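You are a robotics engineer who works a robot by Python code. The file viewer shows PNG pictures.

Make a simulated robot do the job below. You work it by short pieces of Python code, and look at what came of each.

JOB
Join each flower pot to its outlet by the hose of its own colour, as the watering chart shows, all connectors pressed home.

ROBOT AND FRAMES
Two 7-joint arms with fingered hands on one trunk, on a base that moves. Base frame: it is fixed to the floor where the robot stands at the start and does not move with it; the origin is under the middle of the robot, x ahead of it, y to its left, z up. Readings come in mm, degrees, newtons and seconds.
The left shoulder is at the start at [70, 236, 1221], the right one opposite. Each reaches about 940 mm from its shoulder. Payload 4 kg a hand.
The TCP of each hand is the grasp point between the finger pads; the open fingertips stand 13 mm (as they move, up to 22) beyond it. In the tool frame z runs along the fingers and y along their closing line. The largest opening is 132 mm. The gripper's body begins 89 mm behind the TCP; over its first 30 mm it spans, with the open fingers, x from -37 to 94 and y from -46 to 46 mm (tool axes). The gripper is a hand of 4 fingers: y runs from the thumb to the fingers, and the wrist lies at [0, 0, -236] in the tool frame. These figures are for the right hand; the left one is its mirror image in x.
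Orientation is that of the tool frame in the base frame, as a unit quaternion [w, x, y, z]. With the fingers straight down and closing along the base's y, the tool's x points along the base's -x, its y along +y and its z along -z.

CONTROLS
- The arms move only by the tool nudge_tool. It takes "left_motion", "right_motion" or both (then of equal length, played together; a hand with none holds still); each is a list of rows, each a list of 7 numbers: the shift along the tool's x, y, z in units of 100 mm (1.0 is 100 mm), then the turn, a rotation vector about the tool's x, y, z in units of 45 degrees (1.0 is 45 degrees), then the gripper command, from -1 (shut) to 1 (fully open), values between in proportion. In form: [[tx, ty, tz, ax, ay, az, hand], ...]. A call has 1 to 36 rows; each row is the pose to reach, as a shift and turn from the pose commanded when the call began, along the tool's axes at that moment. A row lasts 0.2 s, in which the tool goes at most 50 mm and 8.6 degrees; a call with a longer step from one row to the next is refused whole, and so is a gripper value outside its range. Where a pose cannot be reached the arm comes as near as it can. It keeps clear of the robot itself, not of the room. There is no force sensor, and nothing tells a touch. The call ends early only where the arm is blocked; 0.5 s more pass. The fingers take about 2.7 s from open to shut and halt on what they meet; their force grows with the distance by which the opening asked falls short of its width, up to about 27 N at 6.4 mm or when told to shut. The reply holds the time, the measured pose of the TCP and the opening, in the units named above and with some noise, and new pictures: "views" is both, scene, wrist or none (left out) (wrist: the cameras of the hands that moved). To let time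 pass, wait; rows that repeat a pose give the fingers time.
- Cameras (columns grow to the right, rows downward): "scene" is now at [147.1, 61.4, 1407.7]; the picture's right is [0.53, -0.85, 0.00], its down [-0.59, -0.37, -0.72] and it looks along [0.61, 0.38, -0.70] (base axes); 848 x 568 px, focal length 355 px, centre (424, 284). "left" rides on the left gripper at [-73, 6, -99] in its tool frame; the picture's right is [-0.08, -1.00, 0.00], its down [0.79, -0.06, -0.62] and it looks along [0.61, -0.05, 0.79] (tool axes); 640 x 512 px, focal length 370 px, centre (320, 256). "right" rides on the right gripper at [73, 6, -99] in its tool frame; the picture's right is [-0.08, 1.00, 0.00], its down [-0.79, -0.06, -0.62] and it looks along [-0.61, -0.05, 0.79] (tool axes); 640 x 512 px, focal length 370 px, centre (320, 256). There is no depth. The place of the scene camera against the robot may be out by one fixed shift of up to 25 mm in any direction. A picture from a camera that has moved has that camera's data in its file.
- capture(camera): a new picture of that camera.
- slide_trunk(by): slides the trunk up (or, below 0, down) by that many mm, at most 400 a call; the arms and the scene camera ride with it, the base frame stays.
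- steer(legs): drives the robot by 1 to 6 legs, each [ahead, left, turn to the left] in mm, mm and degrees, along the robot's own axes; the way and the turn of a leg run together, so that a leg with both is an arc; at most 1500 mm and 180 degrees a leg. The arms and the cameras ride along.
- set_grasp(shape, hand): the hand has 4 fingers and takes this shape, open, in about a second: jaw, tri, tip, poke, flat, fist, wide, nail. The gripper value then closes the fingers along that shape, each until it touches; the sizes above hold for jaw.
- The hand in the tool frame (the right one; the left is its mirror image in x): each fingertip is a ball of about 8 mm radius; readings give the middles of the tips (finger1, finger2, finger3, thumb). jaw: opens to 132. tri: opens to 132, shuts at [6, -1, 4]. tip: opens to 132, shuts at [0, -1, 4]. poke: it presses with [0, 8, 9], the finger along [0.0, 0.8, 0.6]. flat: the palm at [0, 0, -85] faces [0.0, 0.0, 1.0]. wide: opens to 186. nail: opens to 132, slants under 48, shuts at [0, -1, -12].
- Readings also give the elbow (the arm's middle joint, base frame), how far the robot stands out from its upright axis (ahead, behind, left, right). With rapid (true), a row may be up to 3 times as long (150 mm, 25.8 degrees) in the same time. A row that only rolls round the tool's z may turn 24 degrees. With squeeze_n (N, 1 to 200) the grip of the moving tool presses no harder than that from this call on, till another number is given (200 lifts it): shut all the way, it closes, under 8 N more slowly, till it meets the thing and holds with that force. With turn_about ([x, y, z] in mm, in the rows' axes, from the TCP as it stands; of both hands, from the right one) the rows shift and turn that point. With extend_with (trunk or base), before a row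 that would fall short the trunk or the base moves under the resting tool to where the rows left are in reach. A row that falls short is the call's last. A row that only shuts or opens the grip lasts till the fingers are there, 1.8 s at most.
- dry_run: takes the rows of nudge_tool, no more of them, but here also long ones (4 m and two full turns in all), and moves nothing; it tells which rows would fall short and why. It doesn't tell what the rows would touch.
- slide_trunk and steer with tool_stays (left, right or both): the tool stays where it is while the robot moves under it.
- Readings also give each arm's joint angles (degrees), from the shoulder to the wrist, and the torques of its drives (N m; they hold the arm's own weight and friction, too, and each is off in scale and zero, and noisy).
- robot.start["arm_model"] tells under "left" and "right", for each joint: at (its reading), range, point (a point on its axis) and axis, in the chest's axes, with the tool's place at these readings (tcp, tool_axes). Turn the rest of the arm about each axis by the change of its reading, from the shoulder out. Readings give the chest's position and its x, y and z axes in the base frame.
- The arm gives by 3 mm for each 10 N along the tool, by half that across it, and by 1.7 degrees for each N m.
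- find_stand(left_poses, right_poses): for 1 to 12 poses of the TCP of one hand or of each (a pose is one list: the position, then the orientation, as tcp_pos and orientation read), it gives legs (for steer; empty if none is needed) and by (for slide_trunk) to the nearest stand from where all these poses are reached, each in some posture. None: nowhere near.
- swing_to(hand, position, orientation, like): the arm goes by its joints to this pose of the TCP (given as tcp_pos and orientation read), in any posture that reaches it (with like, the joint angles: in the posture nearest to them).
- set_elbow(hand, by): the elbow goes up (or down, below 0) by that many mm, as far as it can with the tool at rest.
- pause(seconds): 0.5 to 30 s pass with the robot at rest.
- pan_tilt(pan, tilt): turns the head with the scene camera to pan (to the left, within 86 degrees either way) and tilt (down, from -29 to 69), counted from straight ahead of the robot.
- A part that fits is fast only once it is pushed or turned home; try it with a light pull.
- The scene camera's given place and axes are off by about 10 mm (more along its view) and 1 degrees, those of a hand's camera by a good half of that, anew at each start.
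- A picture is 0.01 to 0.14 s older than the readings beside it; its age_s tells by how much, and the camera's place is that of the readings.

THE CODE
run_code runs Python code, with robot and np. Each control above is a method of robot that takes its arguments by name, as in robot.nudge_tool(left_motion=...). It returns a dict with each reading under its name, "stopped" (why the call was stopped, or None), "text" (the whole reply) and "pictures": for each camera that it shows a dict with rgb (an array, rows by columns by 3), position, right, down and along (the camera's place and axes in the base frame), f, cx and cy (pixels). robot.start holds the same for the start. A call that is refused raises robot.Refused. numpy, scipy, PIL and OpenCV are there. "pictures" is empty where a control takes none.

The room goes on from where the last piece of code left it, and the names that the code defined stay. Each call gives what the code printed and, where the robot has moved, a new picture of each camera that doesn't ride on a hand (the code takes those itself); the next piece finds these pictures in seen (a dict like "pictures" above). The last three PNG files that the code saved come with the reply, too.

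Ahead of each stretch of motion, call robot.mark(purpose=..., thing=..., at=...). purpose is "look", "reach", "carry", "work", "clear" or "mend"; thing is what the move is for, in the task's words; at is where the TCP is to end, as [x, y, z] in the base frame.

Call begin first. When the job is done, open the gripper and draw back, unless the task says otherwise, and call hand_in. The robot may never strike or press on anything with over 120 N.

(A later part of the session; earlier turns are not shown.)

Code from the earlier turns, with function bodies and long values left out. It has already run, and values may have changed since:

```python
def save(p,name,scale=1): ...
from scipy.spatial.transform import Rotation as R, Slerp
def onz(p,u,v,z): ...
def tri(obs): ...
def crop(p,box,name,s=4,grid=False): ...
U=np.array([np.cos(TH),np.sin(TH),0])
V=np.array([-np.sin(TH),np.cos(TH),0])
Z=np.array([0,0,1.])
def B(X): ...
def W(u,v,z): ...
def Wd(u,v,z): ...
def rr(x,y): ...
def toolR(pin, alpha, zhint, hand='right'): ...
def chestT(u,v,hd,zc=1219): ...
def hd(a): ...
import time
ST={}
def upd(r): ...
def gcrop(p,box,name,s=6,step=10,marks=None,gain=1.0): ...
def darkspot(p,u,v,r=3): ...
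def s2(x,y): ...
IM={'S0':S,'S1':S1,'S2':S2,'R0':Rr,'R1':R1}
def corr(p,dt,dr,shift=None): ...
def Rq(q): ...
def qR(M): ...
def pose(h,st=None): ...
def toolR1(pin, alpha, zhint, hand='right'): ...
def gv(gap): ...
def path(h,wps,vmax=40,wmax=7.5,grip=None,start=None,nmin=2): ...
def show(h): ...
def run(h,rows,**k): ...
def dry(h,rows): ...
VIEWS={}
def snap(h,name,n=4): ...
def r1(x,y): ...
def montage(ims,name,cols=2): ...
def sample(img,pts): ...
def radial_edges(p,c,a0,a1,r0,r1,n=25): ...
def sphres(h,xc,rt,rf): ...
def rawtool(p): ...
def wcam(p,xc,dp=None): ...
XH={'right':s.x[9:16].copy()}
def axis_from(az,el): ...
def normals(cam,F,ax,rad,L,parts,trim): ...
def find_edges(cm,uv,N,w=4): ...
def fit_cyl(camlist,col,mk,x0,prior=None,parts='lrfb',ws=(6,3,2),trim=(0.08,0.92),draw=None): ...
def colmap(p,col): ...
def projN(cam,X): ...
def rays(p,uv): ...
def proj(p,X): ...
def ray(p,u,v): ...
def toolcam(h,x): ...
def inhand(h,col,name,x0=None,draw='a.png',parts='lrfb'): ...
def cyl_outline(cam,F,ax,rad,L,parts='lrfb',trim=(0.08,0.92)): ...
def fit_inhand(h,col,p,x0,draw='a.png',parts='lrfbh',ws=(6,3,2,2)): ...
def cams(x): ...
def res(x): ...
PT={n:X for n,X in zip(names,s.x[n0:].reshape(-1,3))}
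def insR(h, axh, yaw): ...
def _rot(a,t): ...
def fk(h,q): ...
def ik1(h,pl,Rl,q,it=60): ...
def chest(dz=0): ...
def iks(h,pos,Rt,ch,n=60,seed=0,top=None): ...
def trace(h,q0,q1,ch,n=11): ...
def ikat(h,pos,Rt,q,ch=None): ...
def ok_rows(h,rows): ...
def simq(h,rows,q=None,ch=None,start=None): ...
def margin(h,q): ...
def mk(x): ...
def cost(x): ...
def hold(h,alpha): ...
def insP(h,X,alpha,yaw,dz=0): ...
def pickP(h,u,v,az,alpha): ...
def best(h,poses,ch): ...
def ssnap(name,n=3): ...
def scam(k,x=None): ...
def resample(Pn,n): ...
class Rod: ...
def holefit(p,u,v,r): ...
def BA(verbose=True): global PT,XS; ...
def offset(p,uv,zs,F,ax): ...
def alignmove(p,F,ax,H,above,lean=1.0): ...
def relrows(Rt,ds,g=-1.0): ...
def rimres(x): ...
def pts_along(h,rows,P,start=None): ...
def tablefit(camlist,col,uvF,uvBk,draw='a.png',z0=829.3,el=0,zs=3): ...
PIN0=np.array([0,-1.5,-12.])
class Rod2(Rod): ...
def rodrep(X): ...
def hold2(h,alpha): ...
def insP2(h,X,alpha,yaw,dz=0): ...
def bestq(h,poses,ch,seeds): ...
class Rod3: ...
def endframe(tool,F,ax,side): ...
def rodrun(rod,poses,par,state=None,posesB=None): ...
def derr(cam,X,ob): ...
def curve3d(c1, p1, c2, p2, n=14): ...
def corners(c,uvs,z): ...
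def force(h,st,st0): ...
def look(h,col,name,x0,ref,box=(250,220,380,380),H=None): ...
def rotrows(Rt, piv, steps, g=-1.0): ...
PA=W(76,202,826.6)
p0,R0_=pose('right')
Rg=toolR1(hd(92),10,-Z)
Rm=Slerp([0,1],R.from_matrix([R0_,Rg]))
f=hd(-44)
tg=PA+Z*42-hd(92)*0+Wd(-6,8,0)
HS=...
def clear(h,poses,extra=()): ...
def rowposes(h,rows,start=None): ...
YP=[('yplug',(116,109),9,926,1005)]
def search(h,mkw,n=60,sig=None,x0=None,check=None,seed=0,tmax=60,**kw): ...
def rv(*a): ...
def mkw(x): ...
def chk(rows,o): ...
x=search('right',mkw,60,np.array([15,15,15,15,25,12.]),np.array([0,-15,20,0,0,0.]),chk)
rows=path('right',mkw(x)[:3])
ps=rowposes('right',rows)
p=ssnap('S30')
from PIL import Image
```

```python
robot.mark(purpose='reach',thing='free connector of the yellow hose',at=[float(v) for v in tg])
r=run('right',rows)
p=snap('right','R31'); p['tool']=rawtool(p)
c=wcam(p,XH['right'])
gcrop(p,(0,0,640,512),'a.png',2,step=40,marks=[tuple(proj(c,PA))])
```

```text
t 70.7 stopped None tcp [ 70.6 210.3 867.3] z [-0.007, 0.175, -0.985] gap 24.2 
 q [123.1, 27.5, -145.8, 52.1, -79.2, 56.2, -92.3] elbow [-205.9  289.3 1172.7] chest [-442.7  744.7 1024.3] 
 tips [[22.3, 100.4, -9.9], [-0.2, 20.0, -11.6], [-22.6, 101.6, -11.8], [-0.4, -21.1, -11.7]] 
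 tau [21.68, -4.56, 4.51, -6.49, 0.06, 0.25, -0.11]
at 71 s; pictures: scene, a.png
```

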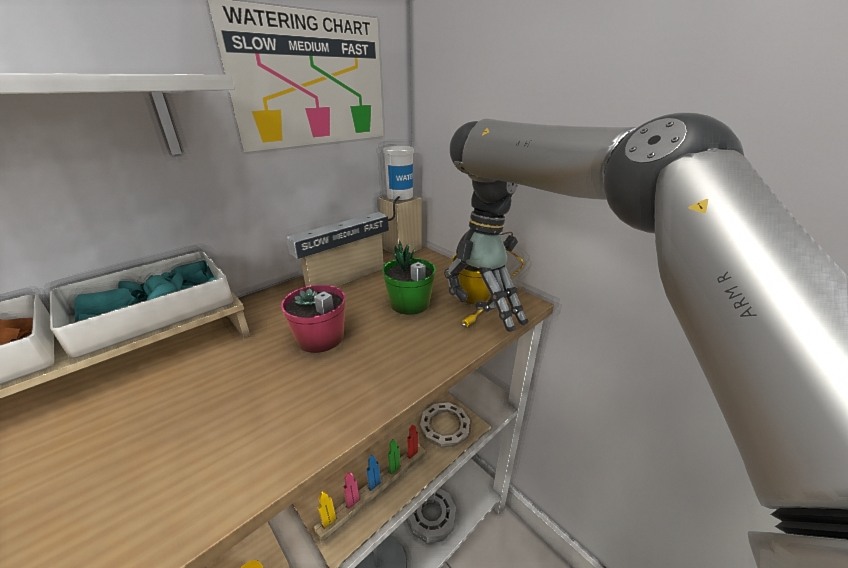

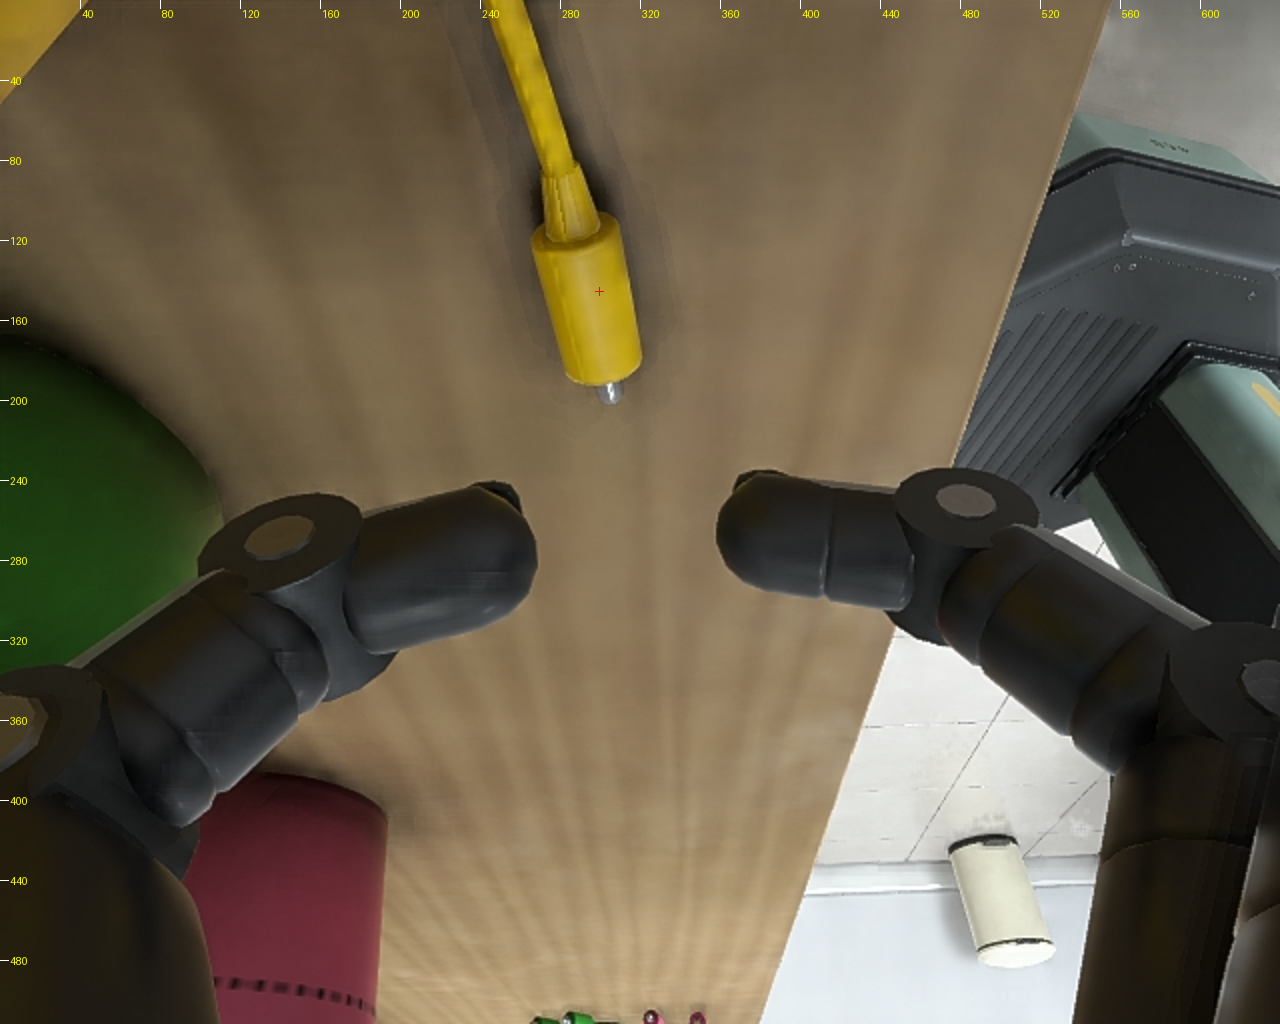

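```python
xt=tablefit([c],'y',(302,180),(286,115),z0=826.6,zs=1.0)
Fp=W(*xt[:3]); axp=axis_from(xt[3],xt[4]); PA=Fp-axp*14; print(B(PA))
for al in [0,4,8,10,14]:
  for dh in [0,-4]:
    Rg=toolR1(hd(xt[3]+dh),al,-Z); t=PA+Z*2.5-Rg@PIN0
    print(al,dh,B(t),clear('right',[(t,Rg)],YP))
ps=ssnap('S31'); gcrop(IM['S31'],(430,200,560,350),'b.png',8)
```

```text
plug face [76.54, 215.57, 827.79, 95.32, -0.59] sd [0.06, 0.22, 0.24, 0.3, 1.33] rms 0.14
[ 77.8 201.6 827.9]
0 0 [ 76.3 201.5 818.4] {'table': (1, 3), 'ypot': (3, 15), 'ypot sock': (11, 15), 'gpot': (15, 5), 'yplug': (15, 15)}
0 -4 [ 76.3 201.6 818.4] {'table': (1, 3), 'ypot': (7, 15), 'ypot sock': (17, 15), 'gpot': (17, 5), 'yplug': (21, 15)}
4 0 [ 76.3 202.3 818.5] {'table': (1, 3), 'ypot': (-2, 15), 'ypot sock': (10, 15), 'gpot': (16, 5), 'yplug': (16, 15)}
4 -4 [ 76.3 202.4 818.5] {'table': (1, 3), 'ypot': (3, 15), 'ypot sock': (16, 15), 'gpot': (18, 5), 'yplug': (21, 15)}
8 0 [ 76.2 203.2 818.6] {'table': (1, 3), 'ypot': (-5, 15), 'ypot sock': (10, 15), 'gpot': (17, 5), 'yplug': (18, 15)}
8 -4 [ 76.3 203.3 818.6] {'table': (1, 3), 'ypot': (1, 15), 'ypot sock': (16, 15), 'gpot': (19, 5), 'yplug': (23, 15)}
10 0 [ 76.2 203.6 818.6] {'table': (1, 3), 'ypot': (-5, 15), 'ypot sock': (10, 15), 'gpot': (17, 5), 'yplug': (20, 15)}
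10 -4 [ 76.3 203.7 818.6] {'table': (1, 3), 'ypot': (1, 15), 'ypot sock': (16, 15), 'gpot': (20, 5)}
14 0 [ 76.1 204.4 818.8] {'table': (1, 3), 'ypot': (-5, 15), 'ypot sock': (9, 15), 'gpot': (19, 5), 'yplug': (13, 18)}
14 -4 [ 76.3 204.5 818.8] {'table': (1, 3), 'ypot': (2, 15), 'ypot sock': (16, 15), 'gpot': (21, 5), 'yplug': (14, 18)}
at 71 s; pictures: a.png, b.png
```

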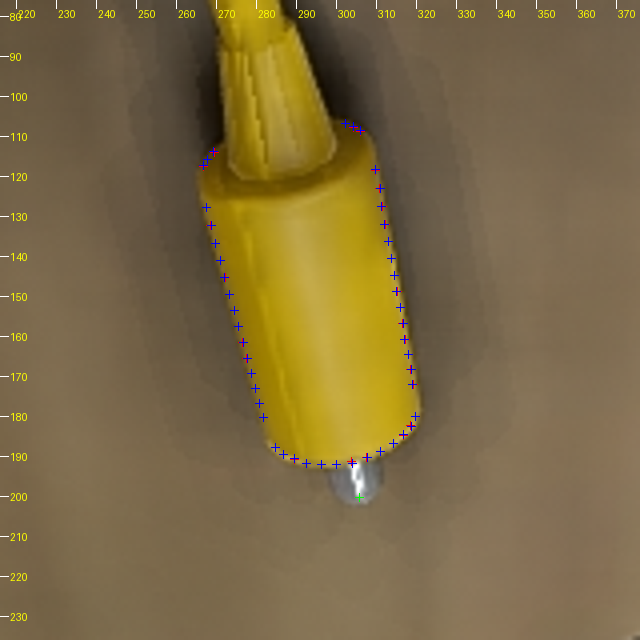

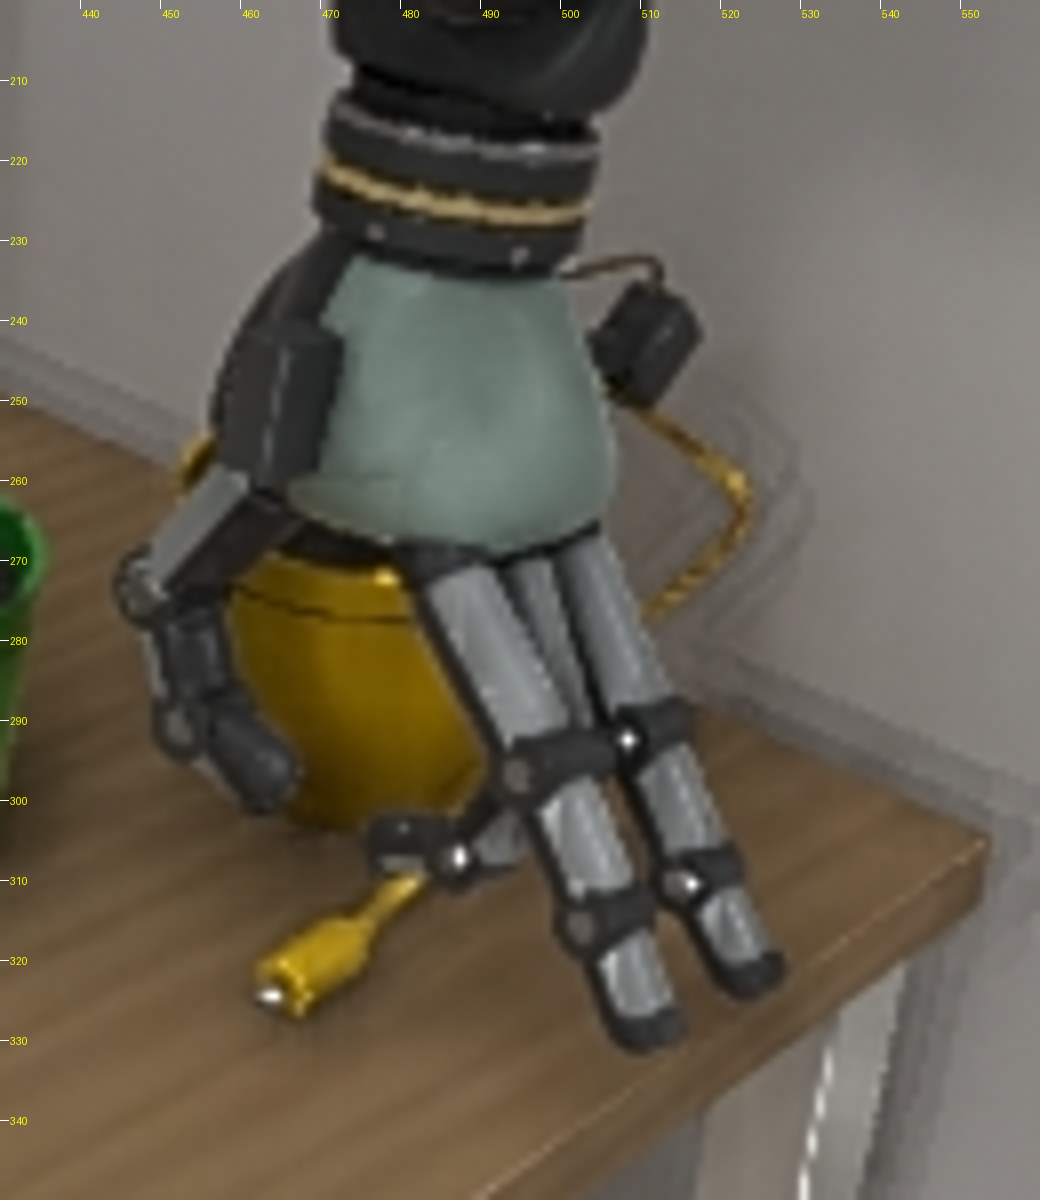

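```python
Rg=toolR1(hd(87.5),8,-Z); tg=PA+Z*2.5-Rg@PIN0
t0_,R0_=pose('right')
wps=[(tg+Z*22,Rg),(tg,Rg)]
rows=path('right',wps,vmax=16); print(len(rows),ok_rows('right',rows),clear('right',rowposes('right',rows),YP))
robot.mark(purpose='reach',thing='free connector of the yellow hose',at=[float(v) for v in tg])
r=run('right',rows)
p=snap('right','R32',2); p['tool']=rawtool(p)
gcrop(p,(200,180,440,400),'b.png',4,gain=1.4)
x,F,ax=fit_inhand('right','y',p,[-14,-1.5,-9,8,-7],parts='lrfb')
print(force('right',ST,VIEWS['R31']['st']))
```

```text
6 (True, 'every row is in reach') {'table': (1, 3), 'ypot': (7, 15), 'ypot sock': (22, 15), 'gpot': (15, 5), 'yplug': (22, 15)}
t 72.2 stopped None tcp [ 76.  204.5 820.1] z [0.006, 0.14, -0.99] gap 24.2 
 q [118.8, 31.7, -139.3, 56.0, -75.0, 46.1, -83.3] elbow [-208.5  269.  1149.7] chest [-442.5  744.6 1024.3] 
 tips [[22.3, 100.4, -9.9], [-0.2, 20.0, -11.6], [-22.6, 101.6, -11.8], [-0.4, -21.1, -11.7]] 
 tau [22.88, -3.24, 5.93, -5.35, 0.04, 0.07, 0.01]
in hand: F,alpha,beta [-11.36, 1.44, -8.04, 12.79, 6.76] sd [0.19, 0.04, 0.17, 0.51, 0.19] rms 0.18 | pinch 12.2 behind face, axis offset [0.47, 1.5, 1.27] pin tip [-21.04, 2.62, -5.84]
[-0.   0.1 -0.9]
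at 72 s; pictures: scene, b.png, a.png
```

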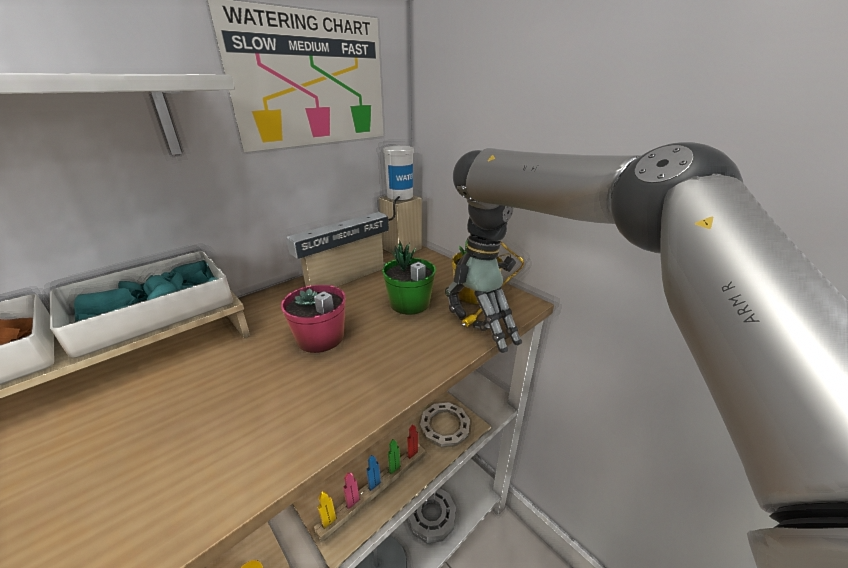

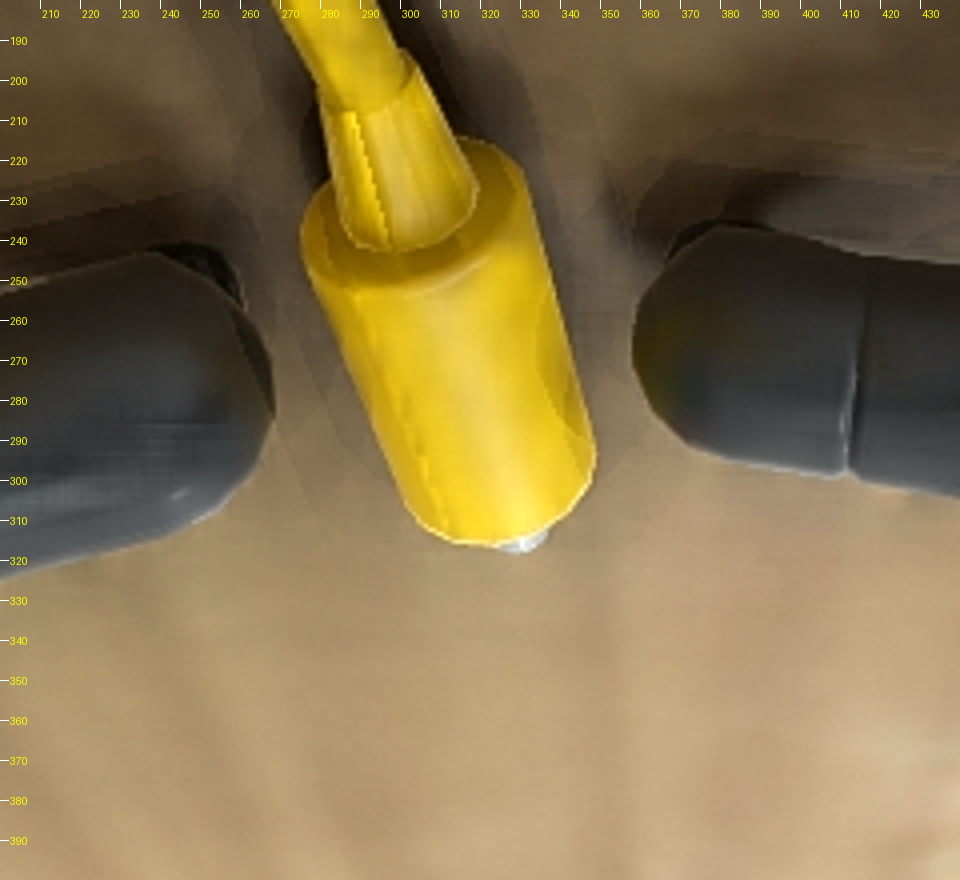

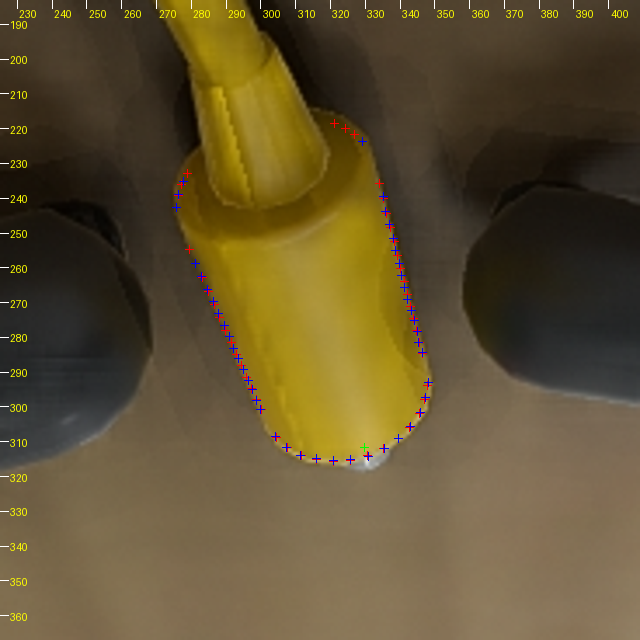

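```python
x,F,ax=fit_inhand('right','y',p,[-12,1.4,-9,8,7],parts='lrfb',ws=(8,5,3,2,2))
t,Rt=p['tool']; print(B(t+Rt@F), B(t), B(pose('right')[0]))
```

```text
in hand: F,alpha,beta [-11.52, 1.48, -8.19, 8.86, 7.49] sd [0.18, 0.04, 0.15, 0.55, 0.2] rms 0.16 | pinch 12.3 behind face, axis offset [0.49, 1.38, 1.94] pin tip [-21.32, 2.78, -6.66]
[ 75.1 214.7 829.8] [ 76.2 204.4 820.1] [ 76.  204.5 820.1]
at 72 s; pictures: a.png
```

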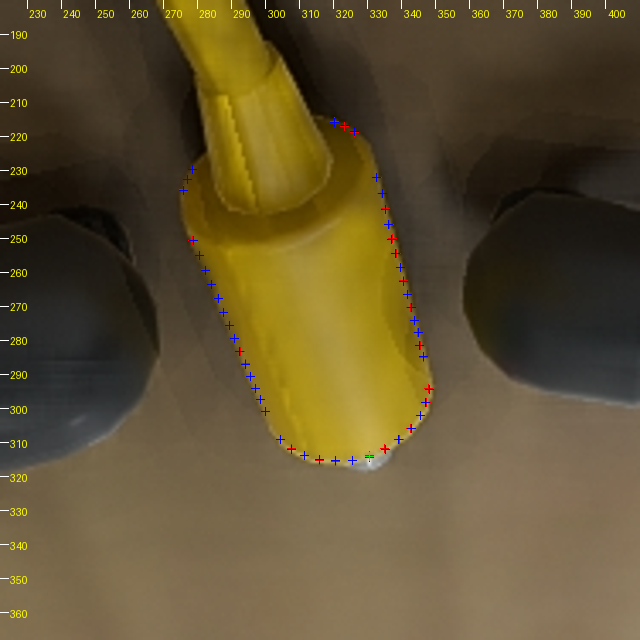

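```python
robot.mark(purpose='reach',thing='free connector of the yellow hose',at=[float(v) for v in pose('right')[0]])
r=run('right',[[0.016,0.008,0,0,0,0,gv(21)],[0.016,0.008,0,0,0,0,-1.0]],squeeze_n=8)
p=snap('right','R33',2); p['tool']=rawtool(p)
gcrop(p,(200,180,440,400),'b.png',4,gain=1.4)
x,F,ax=fit_inhand('right','y',p,[-13,-1,-8.5,8,2],ws=(8,5,3,2))
print(force('right',ST,VIEWS['R31']['st']))
```

```text
t 73.9 stopped None tcp [ 75.6 202.9 818.5] z [0.006, 0.14, -0.99] gap 11.0 
 q [118.9, 32.0, -139.3, 56.3, -74.9, 45.9, -83.4] elbow [-209.7  267.  1147.2] chest [-442.6  744.6 1024.3] 
 tips [[23.1, 95.3, -4.7], [0.1, 10.4, -12.0], [-23.2, 93.5, -4.5], [0.7, -15.6, -13.2]] 
 tau [22.52, -3.44, 5.54, -5.4, 0.01, 0.19, -0.04]
in hand: F,alpha,beta [-13.3, -0.41, -9.63, 7.32, 5.78] sd [0.34, 0.04, 0.24, 0.95, 0.27] rms 0.46 | pinch 13.5 behind face, axis offset [0.06, -0.28, 0.65] pin tip [-23.16, 0.59, -8.37]
[ 0.2 -0.2 -0.5]
at 74 s; pictures: scene, b.png, a.png
```

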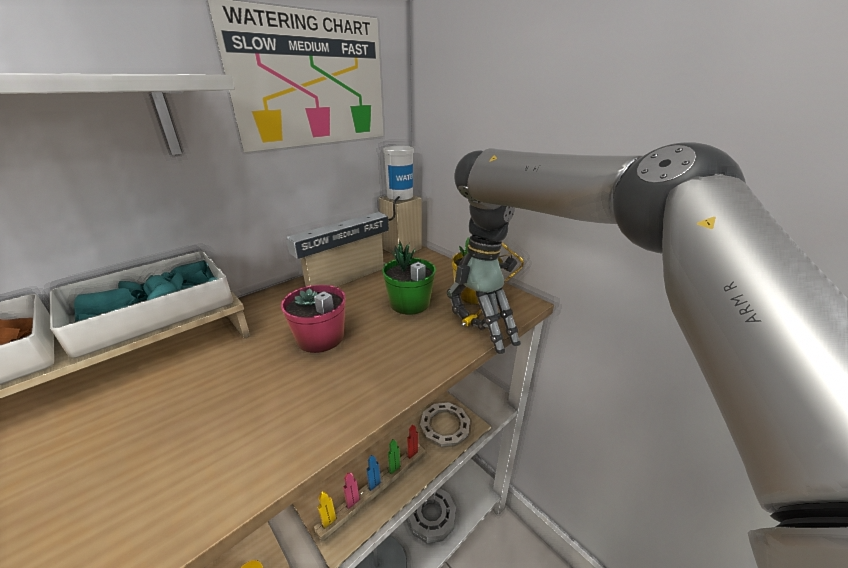

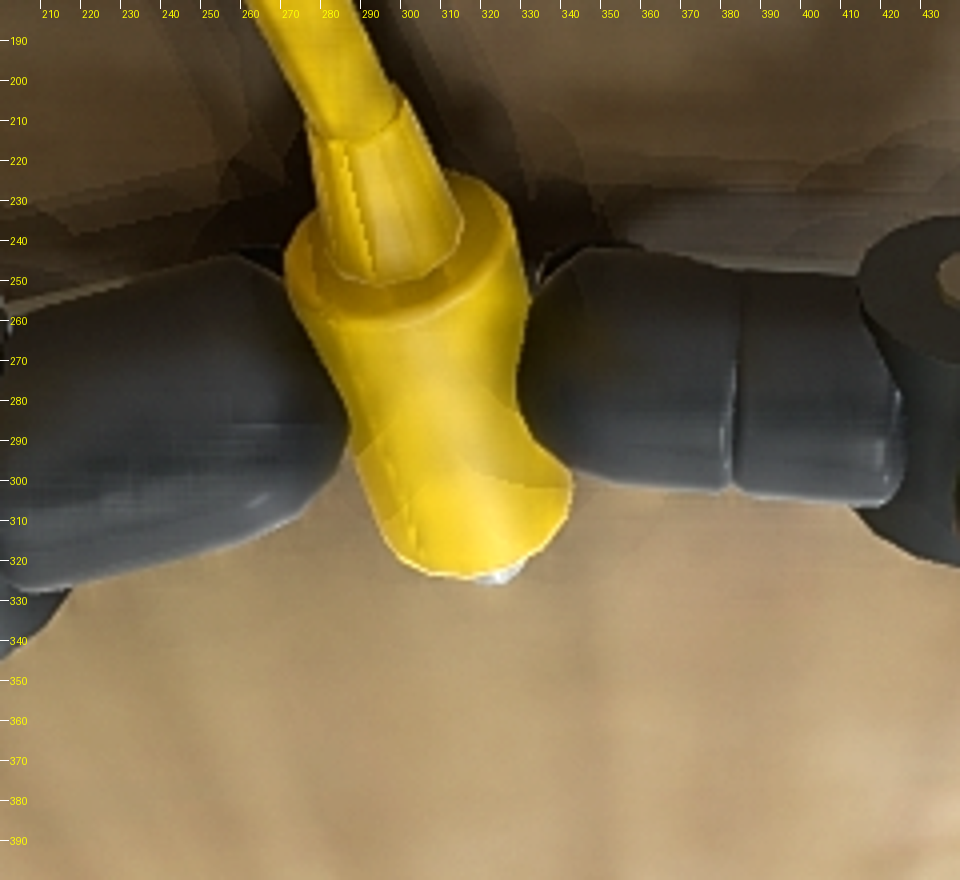

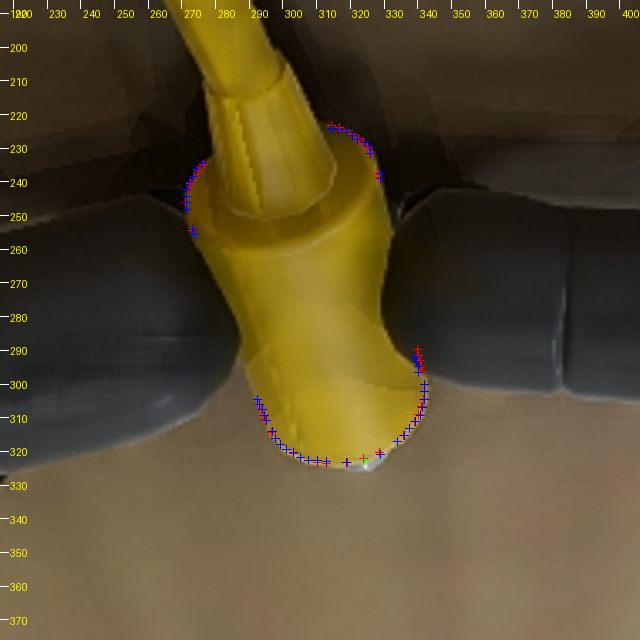

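```python
p0,R0_=pose('right')
tF,RF=insP('right',PT['fast'],9,-40,dz=42)
Rm=Slerp([0,1],R.from_matrix(np.array([R0_,RF])))
print(B(tF),np.degrees(R.from_matrix(R0_.T@RF).magnitude()))
def mkw(x): return [(W(72,210,900),R0_),(W(110+x[3],215+x[4],1060+x[5]),rv(*x[:3])@Rm(.35).as_matrix()),(W(270+x[9],225+x[10],1085+x[11]),rv(*x[6:9])@Rm(.8).as_matrix()),(tF,RF)]
def chk(rows,o):
    cl=clear('right',rowposes('right',rows)[3:],YP); return sum(max(0,15-v[0]) for v in cl.values())*.5
x=search('right',mkw,n=80,sig=np.array([10,10,10,15,15,15,10,10,10,15,15,10.]),x0=np.zeros(12),check=chk)
rows=path('right',mkw(x)); print(clear('right',rowposes('right',rows)[3:],YP))
for (t,Rt),o in zip(rowposes('right',rows),simq('right',rows)): print(B(t).round(),np.round(Wd(*Rt[:,2]) if False else [Rt[:,2]@U,Rt[:,2]@V,Rt[2,2]],2),o[0].round())
```

```text
[ 402.4  206.6 1016.3] 100.36616568366479
30.8 [7.0, -19.0, -3.0, -10.0, -4.0, -17.0, 14.0, 0.0, 6.0, 5.0, -14.0, -5.0] 19 True  min margin 0 [ 107.    9. -130.   37.  -35.  -29. -124.]
{}
[ 75. 204. 831.] [ 0.   0.1 -1. ] [ 119.   31. -140.   55.  -76.   47.  -84.]
[ 73. 207. 861.] [ 0.   0.1 -1. ] [ 122.   29. -142.   54.  -79.   50.  -86.]
[ 72. 210. 901.] [ 0.   0.1 -1. ] [ 125.   25. -147.   50.  -82.   57.  -90.]
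[ 73. 210. 934.] [ 0.1  0.1 -1. ] [ 132.   32. -138.   61.  -81.   44.  -84.]
[ 76. 211. 965.] [ 0.2 -0.  -1. ] [ 138.   35. -136.   69.  -78.   36.  -79.]
[ 82. 211. 995.] [ 0.3 -0.1 -0.9] [ 142.   38. -135.   76.  -75.   30.  -76.]
[  88.  211. 1019.] [ 0.4 -0.2 -0.9] [ 146.   40. -133.   81.  -73.   23.  -73.]
[  96.  211. 1038.] [ 0.5 -0.2 -0.8] [ 148.   43. -132.   87.  -70.   16.  -71.]
[ 108.  211. 1050.] [ 0.5 -0.3 -0.8] [ 148.   42. -132.   89.  -69.   11.  -73.]
[ 135.  211. 1060.] [ 0.6 -0.3 -0.8] [ 146.   39. -131.   85.  -67.    8.  -79.]
[ 172.  211. 1069.] [ 0.6 -0.4 -0.7] [ 143.   34. -130.   80.  -65.    5.  -85.]
[ 211.  211. 1075.] [ 0.6 -0.4 -0.7] [ 139.   30. -130.   73.  -62.    3.  -91.]
[ 250.  211. 1080.] [ 0.7 -0.4 -0.6] [ 135.   26. -130.   66.  -59.    0.  -98.]
[ 284.  211. 1080.] [ 0.7 -0.5 -0.6] [ 131.   22. -130.   61.  -56.   -3. -104.]
[ 315.  211. 1073.] [ 0.7 -0.5 -0.5] [ 127.   19. -130.   57.  -52.  -10. -107.]
[ 345.  210. 1059.] [ 0.7 -0.6 -0.4] [ 121.   16. -131.   52.  -48.  -17. -111.]
[ 374.  208. 1040.] [ 0.8 -0.6 -0.3] [ 115.   12. -132.   46.  -43.  -23. -116.]
[ 395.  207. 1023.] [ 0.8 -0.6 -0.2] [ 110.   10. -132.   40.  -38.  -27. -121.]
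[ 402.  207. 1016.] [ 0.8 -0.6 -0.2] [ 107.    9. -130.   37.  -35.  -29. -124.]
at 74 s; pictures: scene
```

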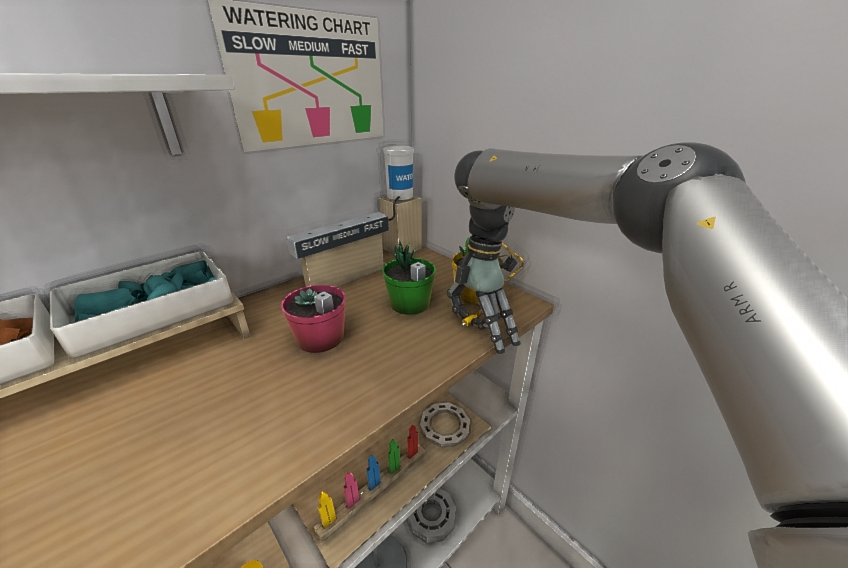

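```python
print([j['range'] for j in robot.start['arm_model']['right']['joints']] if 'joints' in robot.start['arm_model']['right'] else robot.start['arm_model']['right'])
print([round(margin('right',o[0])) for o in simq('right',rows)])
```

```text
{'at': [143.98, -0.4, -109.26, 100.99, -57.73, 49.03, 106.53], 'range': [[-66.0, 170.0], [-23.0, 147.0], [-147.0, 147.0], [2.0, 144.0], [-84.0, 84.0], [-115.0, 115.0], [-172.0, 172.0]], 'point': [[67.4, -164.4, 0.1], [67.4, -237.7, 0.0], [128.5, -237.1, 84.4], [279.3, -206.1, 275.2], [340.0, 59.2, 201.5], [397.0, 76.2, 150.3], [397.2, 76.3, 95.3]], 'axis': [[0.0, -1.0, -0.0018], [0.8101, 0.001, -0.5863], [0.5863, 0.0056, 0.8101], [-0.7662, 0.3288, 0.5522], [0.6257, 0.1856, 0.7577], [-0.2851, 0.9585, 0.0007], [0.0036, 0.0018, -1.0]], 'slides': [False, False, False, False, False, False, False], 'tcp': [397.8, 76.6, -86.0], 'tool_axes': [[-1.0, -0.0005, -0.0036], [-0.0005, 1.0, 0.0018], [0.0036, 0.0018, -1.0]]}
[7, 5, 0, 3, 6, 9, 11, 14, 15, 16, 17, 17, 17, 17, 17, 16, 15, 15, 17]
at 74 s; pictures: none, as the robot has not moved
```

```python
w=mkw(x); w[1]=(w[1][0]+Z*15,w[1][1])
rows=path('right',w[:2],vmax=32); print(len(rows),ok_rows('right',rows))
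robot.mark(purpose='carry',thing='free connector of the yellow hose to the FAST outlet',at=[float(v) for v in tF])
r=run('right',rows,squeeze_n=16)
p=snap('right','R34',1); p['tool']=rawtool(p)
gcrop(p,(0,0,640,512),'b.png',2,step=40,gain=1.2)
xi,F,ax=fit_inhand('right','y',p,[-13.3,-.5,-9,7,3],ws=(10,8,5,3,2))
ssnap('S34'); gcrop(IM['S34'],(380,100,600,340),'c.png',5);
```

```text
10 (True, 'every row is in reach')
t 76.4 stopped None tcp [  98.4  212.8 1057.2] z [0.527, -0.241, -0.815] gap 8.8 
 q [149.9, 43.0, -131.8, 87.8, -70.3, 14.5, -71.7] elbow [-347.9  247.8 1249.1] chest [-443.3  744.3 1024.8] 
 tips [[23.0, 78.5, 2.8], [0.1, 10.4, -12.0], [-23.0, 77.9, 2.8], [-0.4, -15.2, -13.4]] 
 tau [16.37, -7.41, 7.82, -6.33, 0.83, -0.35, -0.14]
in hand: F,alpha,beta [-14.4, -0.9, -9.29, 0.85, 3.76] sd [0.29, 0.04, 0.18, 1.08, 0.21] rms 0.34 | pinch 14.4 behind face, axis offset [0.01, -0.35, 2.49] pin tip [-24.38, -0.25, -9.15]
at 77 s; pictures: scene, b.png, a.png, c.png
```

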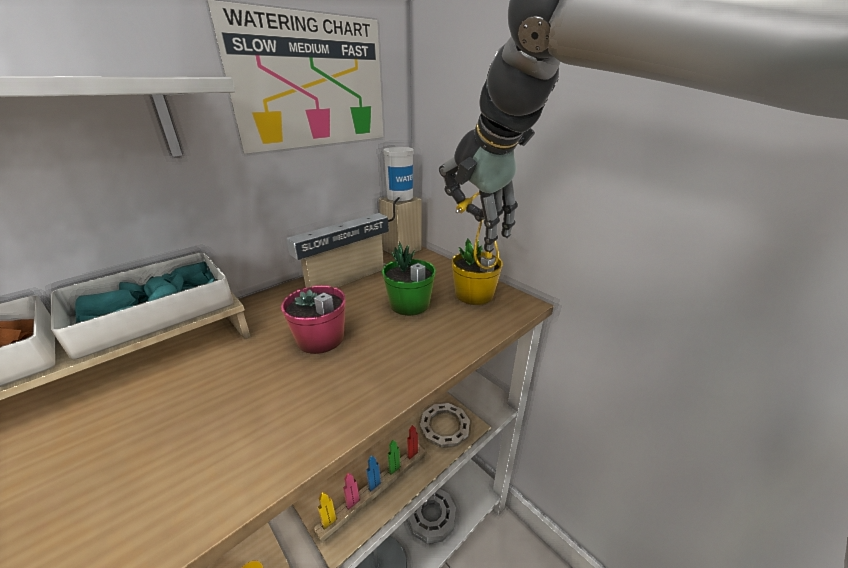

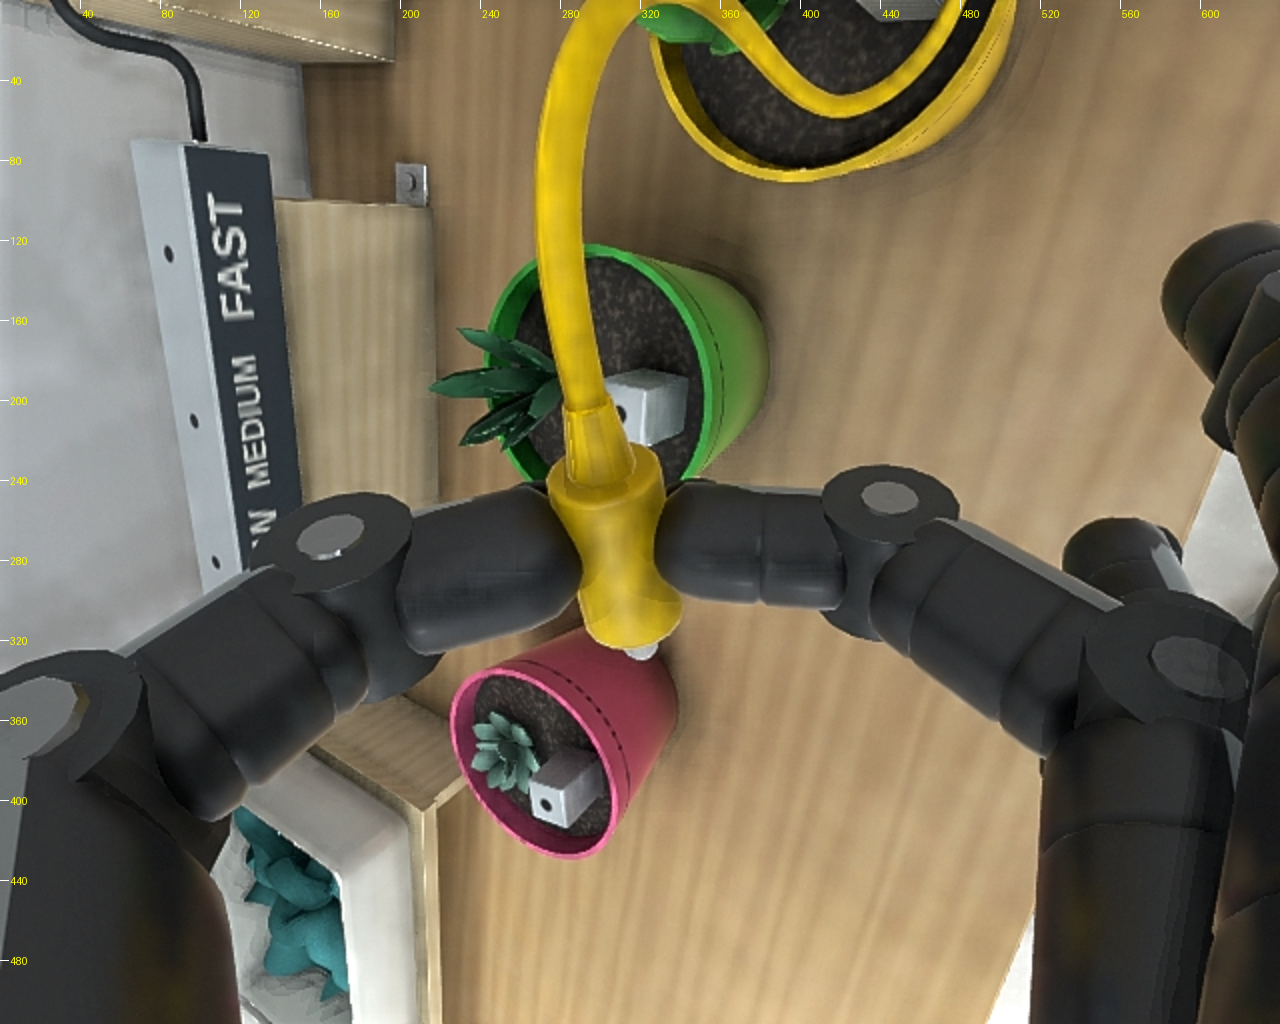

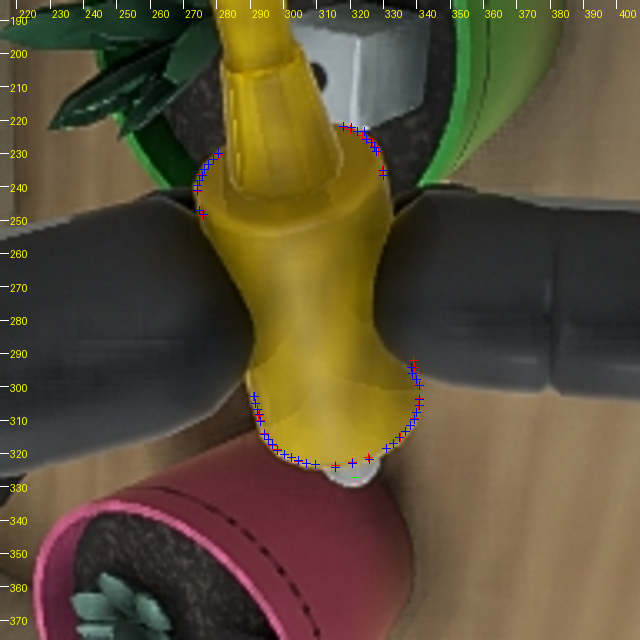

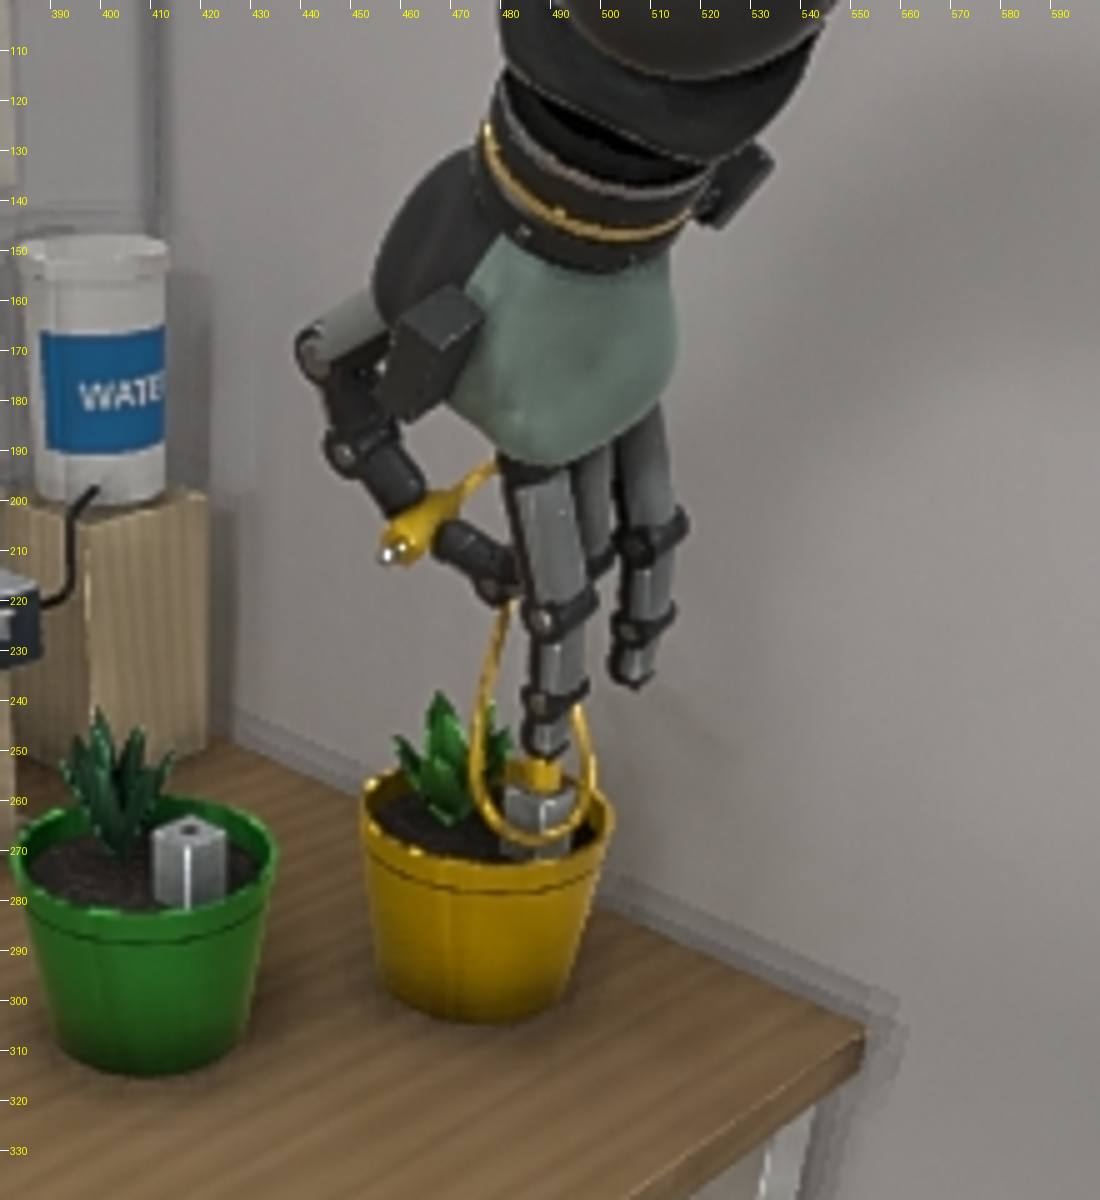

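```python
p0,R0_=pose('right')
tF,RF=insP('right',PT['fast'],9,-40,dz=42)
Rm=Slerp([0,1],R.from_matrix(np.array([R0_,RF])))
def mkw(x): return [(W(160+x[3],205+x[4],1185+x[5]*.4),rv(*x[:3])@Rm(.4).as_matrix()),(W(300+x[9],212+x[10],1150+x[11]),rv(*x[6:9])@Rm(.8).as_matrix()),(tF,RF)]
def chk(rows,o):
    cl=clear('right',rowposes('right',rows),YP); return sum(max(0,15-v[0]) for v in cl.values())*.5+max(0,160-min(B(a[2])[1] for a in o))*.3
x=search('right',mkw,n=80,sig=np.array([10,10,10,10,10,15,10,10,10,10,10,10.]),x0=np.zeros(12),check=chk,vmax=36)
rows=path('right',mkw(x),vmax=36); print(clear('right',rowposes('right',rows),YP))
for (t,Rt),o in zip(rowposes('right',rows),simq('right',rows)): print(B(t).round(),np.round([Rt[:,2]@U,Rt[:,2]@V,Rt[2,2]],2),o[0].round(),B(o[2]).round())
```

```text
15.0 [6.0, -2.0, -1.0, 2.0, 0.0, -0.0, 10.0, 3.0, 7.0, -9.0, -4.0, -6.0] 15 True  min margin 12 [ 107.    9. -129.   37.  -35.  -29. -125.]
{}
[ 100.  212. 1068.] [ 0.5 -0.2 -0.8] [ 150.   41. -132.   86.  -71.   15.  -73.] [-342.  252. 1253.]
[ 105.  211. 1095.] [ 0.6 -0.3 -0.8] [ 151.   39. -132.   83.  -71.   15.  -75.] [-339.  264. 1264.]
[ 115.  209. 1130.] [ 0.6 -0.3 -0.8] [ 152.   35. -132.   79.  -72.   15.  -79.] [-332.  281. 1277.]
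[ 130.  207. 1162.] [ 0.6 -0.4 -0.7] [ 152.   31. -132.   74.  -72.   15.  -84.] [-321.  299. 1286.]
[ 156.  205. 1184.] [ 0.6 -0.4 -0.7] [ 150.   28. -132.   70.  -70.   11.  -88.] [-305.  314. 1290.]
[ 185.  206. 1182.] [ 0.7 -0.5 -0.6] [ 147.   27. -132.   69.  -66.    7.  -92.] [-289.  317. 1283.]
[ 219.  207. 1173.] [ 0.7 -0.5 -0.6] [ 143.   25. -131.   66.  -62.    3.  -98.] [-267.  321. 1272.]
[ 253.  208. 1161.] [ 0.7 -0.5 -0.5] [ 139.   24. -130.   63.  -58.   -1. -103.] [-246.  325. 1258.]
[ 286.  208. 1147.] [ 0.8 -0.5 -0.5] [ 135.   22. -130.   60.  -53.   -4. -109.] [-226.  327. 1243.]
[ 316.  208. 1128.] [ 0.8 -0.5 -0.4] [ 130.   20. -130.   56.  -50.   -9. -112.] [-201.  337. 1224.]
[ 342.  208. 1104.] [ 0.8 -0.6 -0.3] [ 125.   17. -130.   52.  -47.  -15. -114.] [-177.  348. 1201.]
[ 365.  208. 1077.] [ 0.8 -0.6 -0.3] [ 119.   14. -130.   48.  -44.  -20. -117.] [-156.  359. 1174.]
[ 385.  207. 1048.] [ 0.8 -0.6 -0.2] [ 113.   12. -131.   43.  -40.  -25. -120.] [-137.  370. 1143.]
[ 398.  207. 1025.] [ 0.8 -0.6 -0.2] [ 109.   10. -130.   39.  -36.  -28. -123.] [-124.  378. 1118.]
[ 402.  207. 1016.] [ 0.8 -0.6 -0.2] [ 107.    9. -129.   37.  -35.  -29. -125.] [-120.  381. 1107.]
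at 77 s; pictures: scene
```

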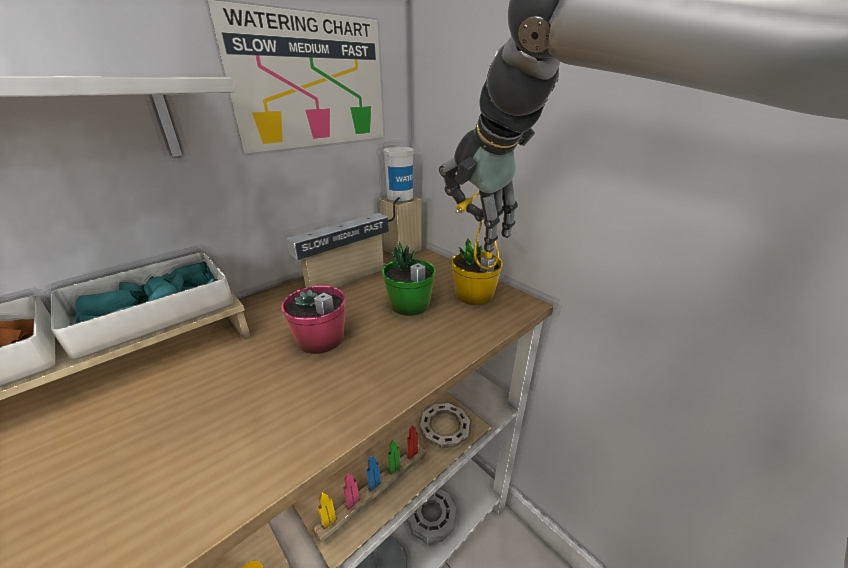

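```python
robot.mark(purpose='carry',thing='free connector of the yellow hose to the FAST outlet',at=[float(v) for v in tF])
r=run('right',rows)
p=snap('right','R35',2); p['tool']=rawtool(p); c=wcam(p,XH['right'])
gcrop(p,(0,0,640,512),'b.png',2,step=40,gain=1.2,marks=[tuple(proj(c,PT['fast']))])
xi,F,ax=fit_inhand('right','y',p,xi,ws=(10,8,5,3,2))
ssnap('S35'); gcrop(IM['S35'],(300,100,560,340),'c.png',4.5);
```

```text
t 80.2 stopped None tcp [ 404.1  205.9 1017.4] z [0.754, -0.64, -0.151] gap 8.4 
 q [107.1, 11.1, -125.5, 38.7, -34.7, -32.0, -128.4] elbow [-123.5  374.4 1108.7] chest [-441.3  744.5 1022.4] 
 tips [[23.0, 78.5, 2.8], [0.1, 10.4, -12.0], [-22.9, 79.3, 3.0], [-0.4, -15.2, -13.4]] 
 tau [27.51, 0.67, 4.73, -5.71, 1.54, -0.64, -0.06]
in hand: F,alpha,beta [-13.93, -1.6, -10.07, -1.09, 0.45] sd [0.28, 0.04, 0.16, 1.14, 0.19] rms 0.24 | pinch 13.9 behind face, axis offset [-0.04, -0.21, 2.19] pin tip [-23.93, -1.52, -10.26]
at 83 s; pictures: scene, b.png, a.png, c.png
```

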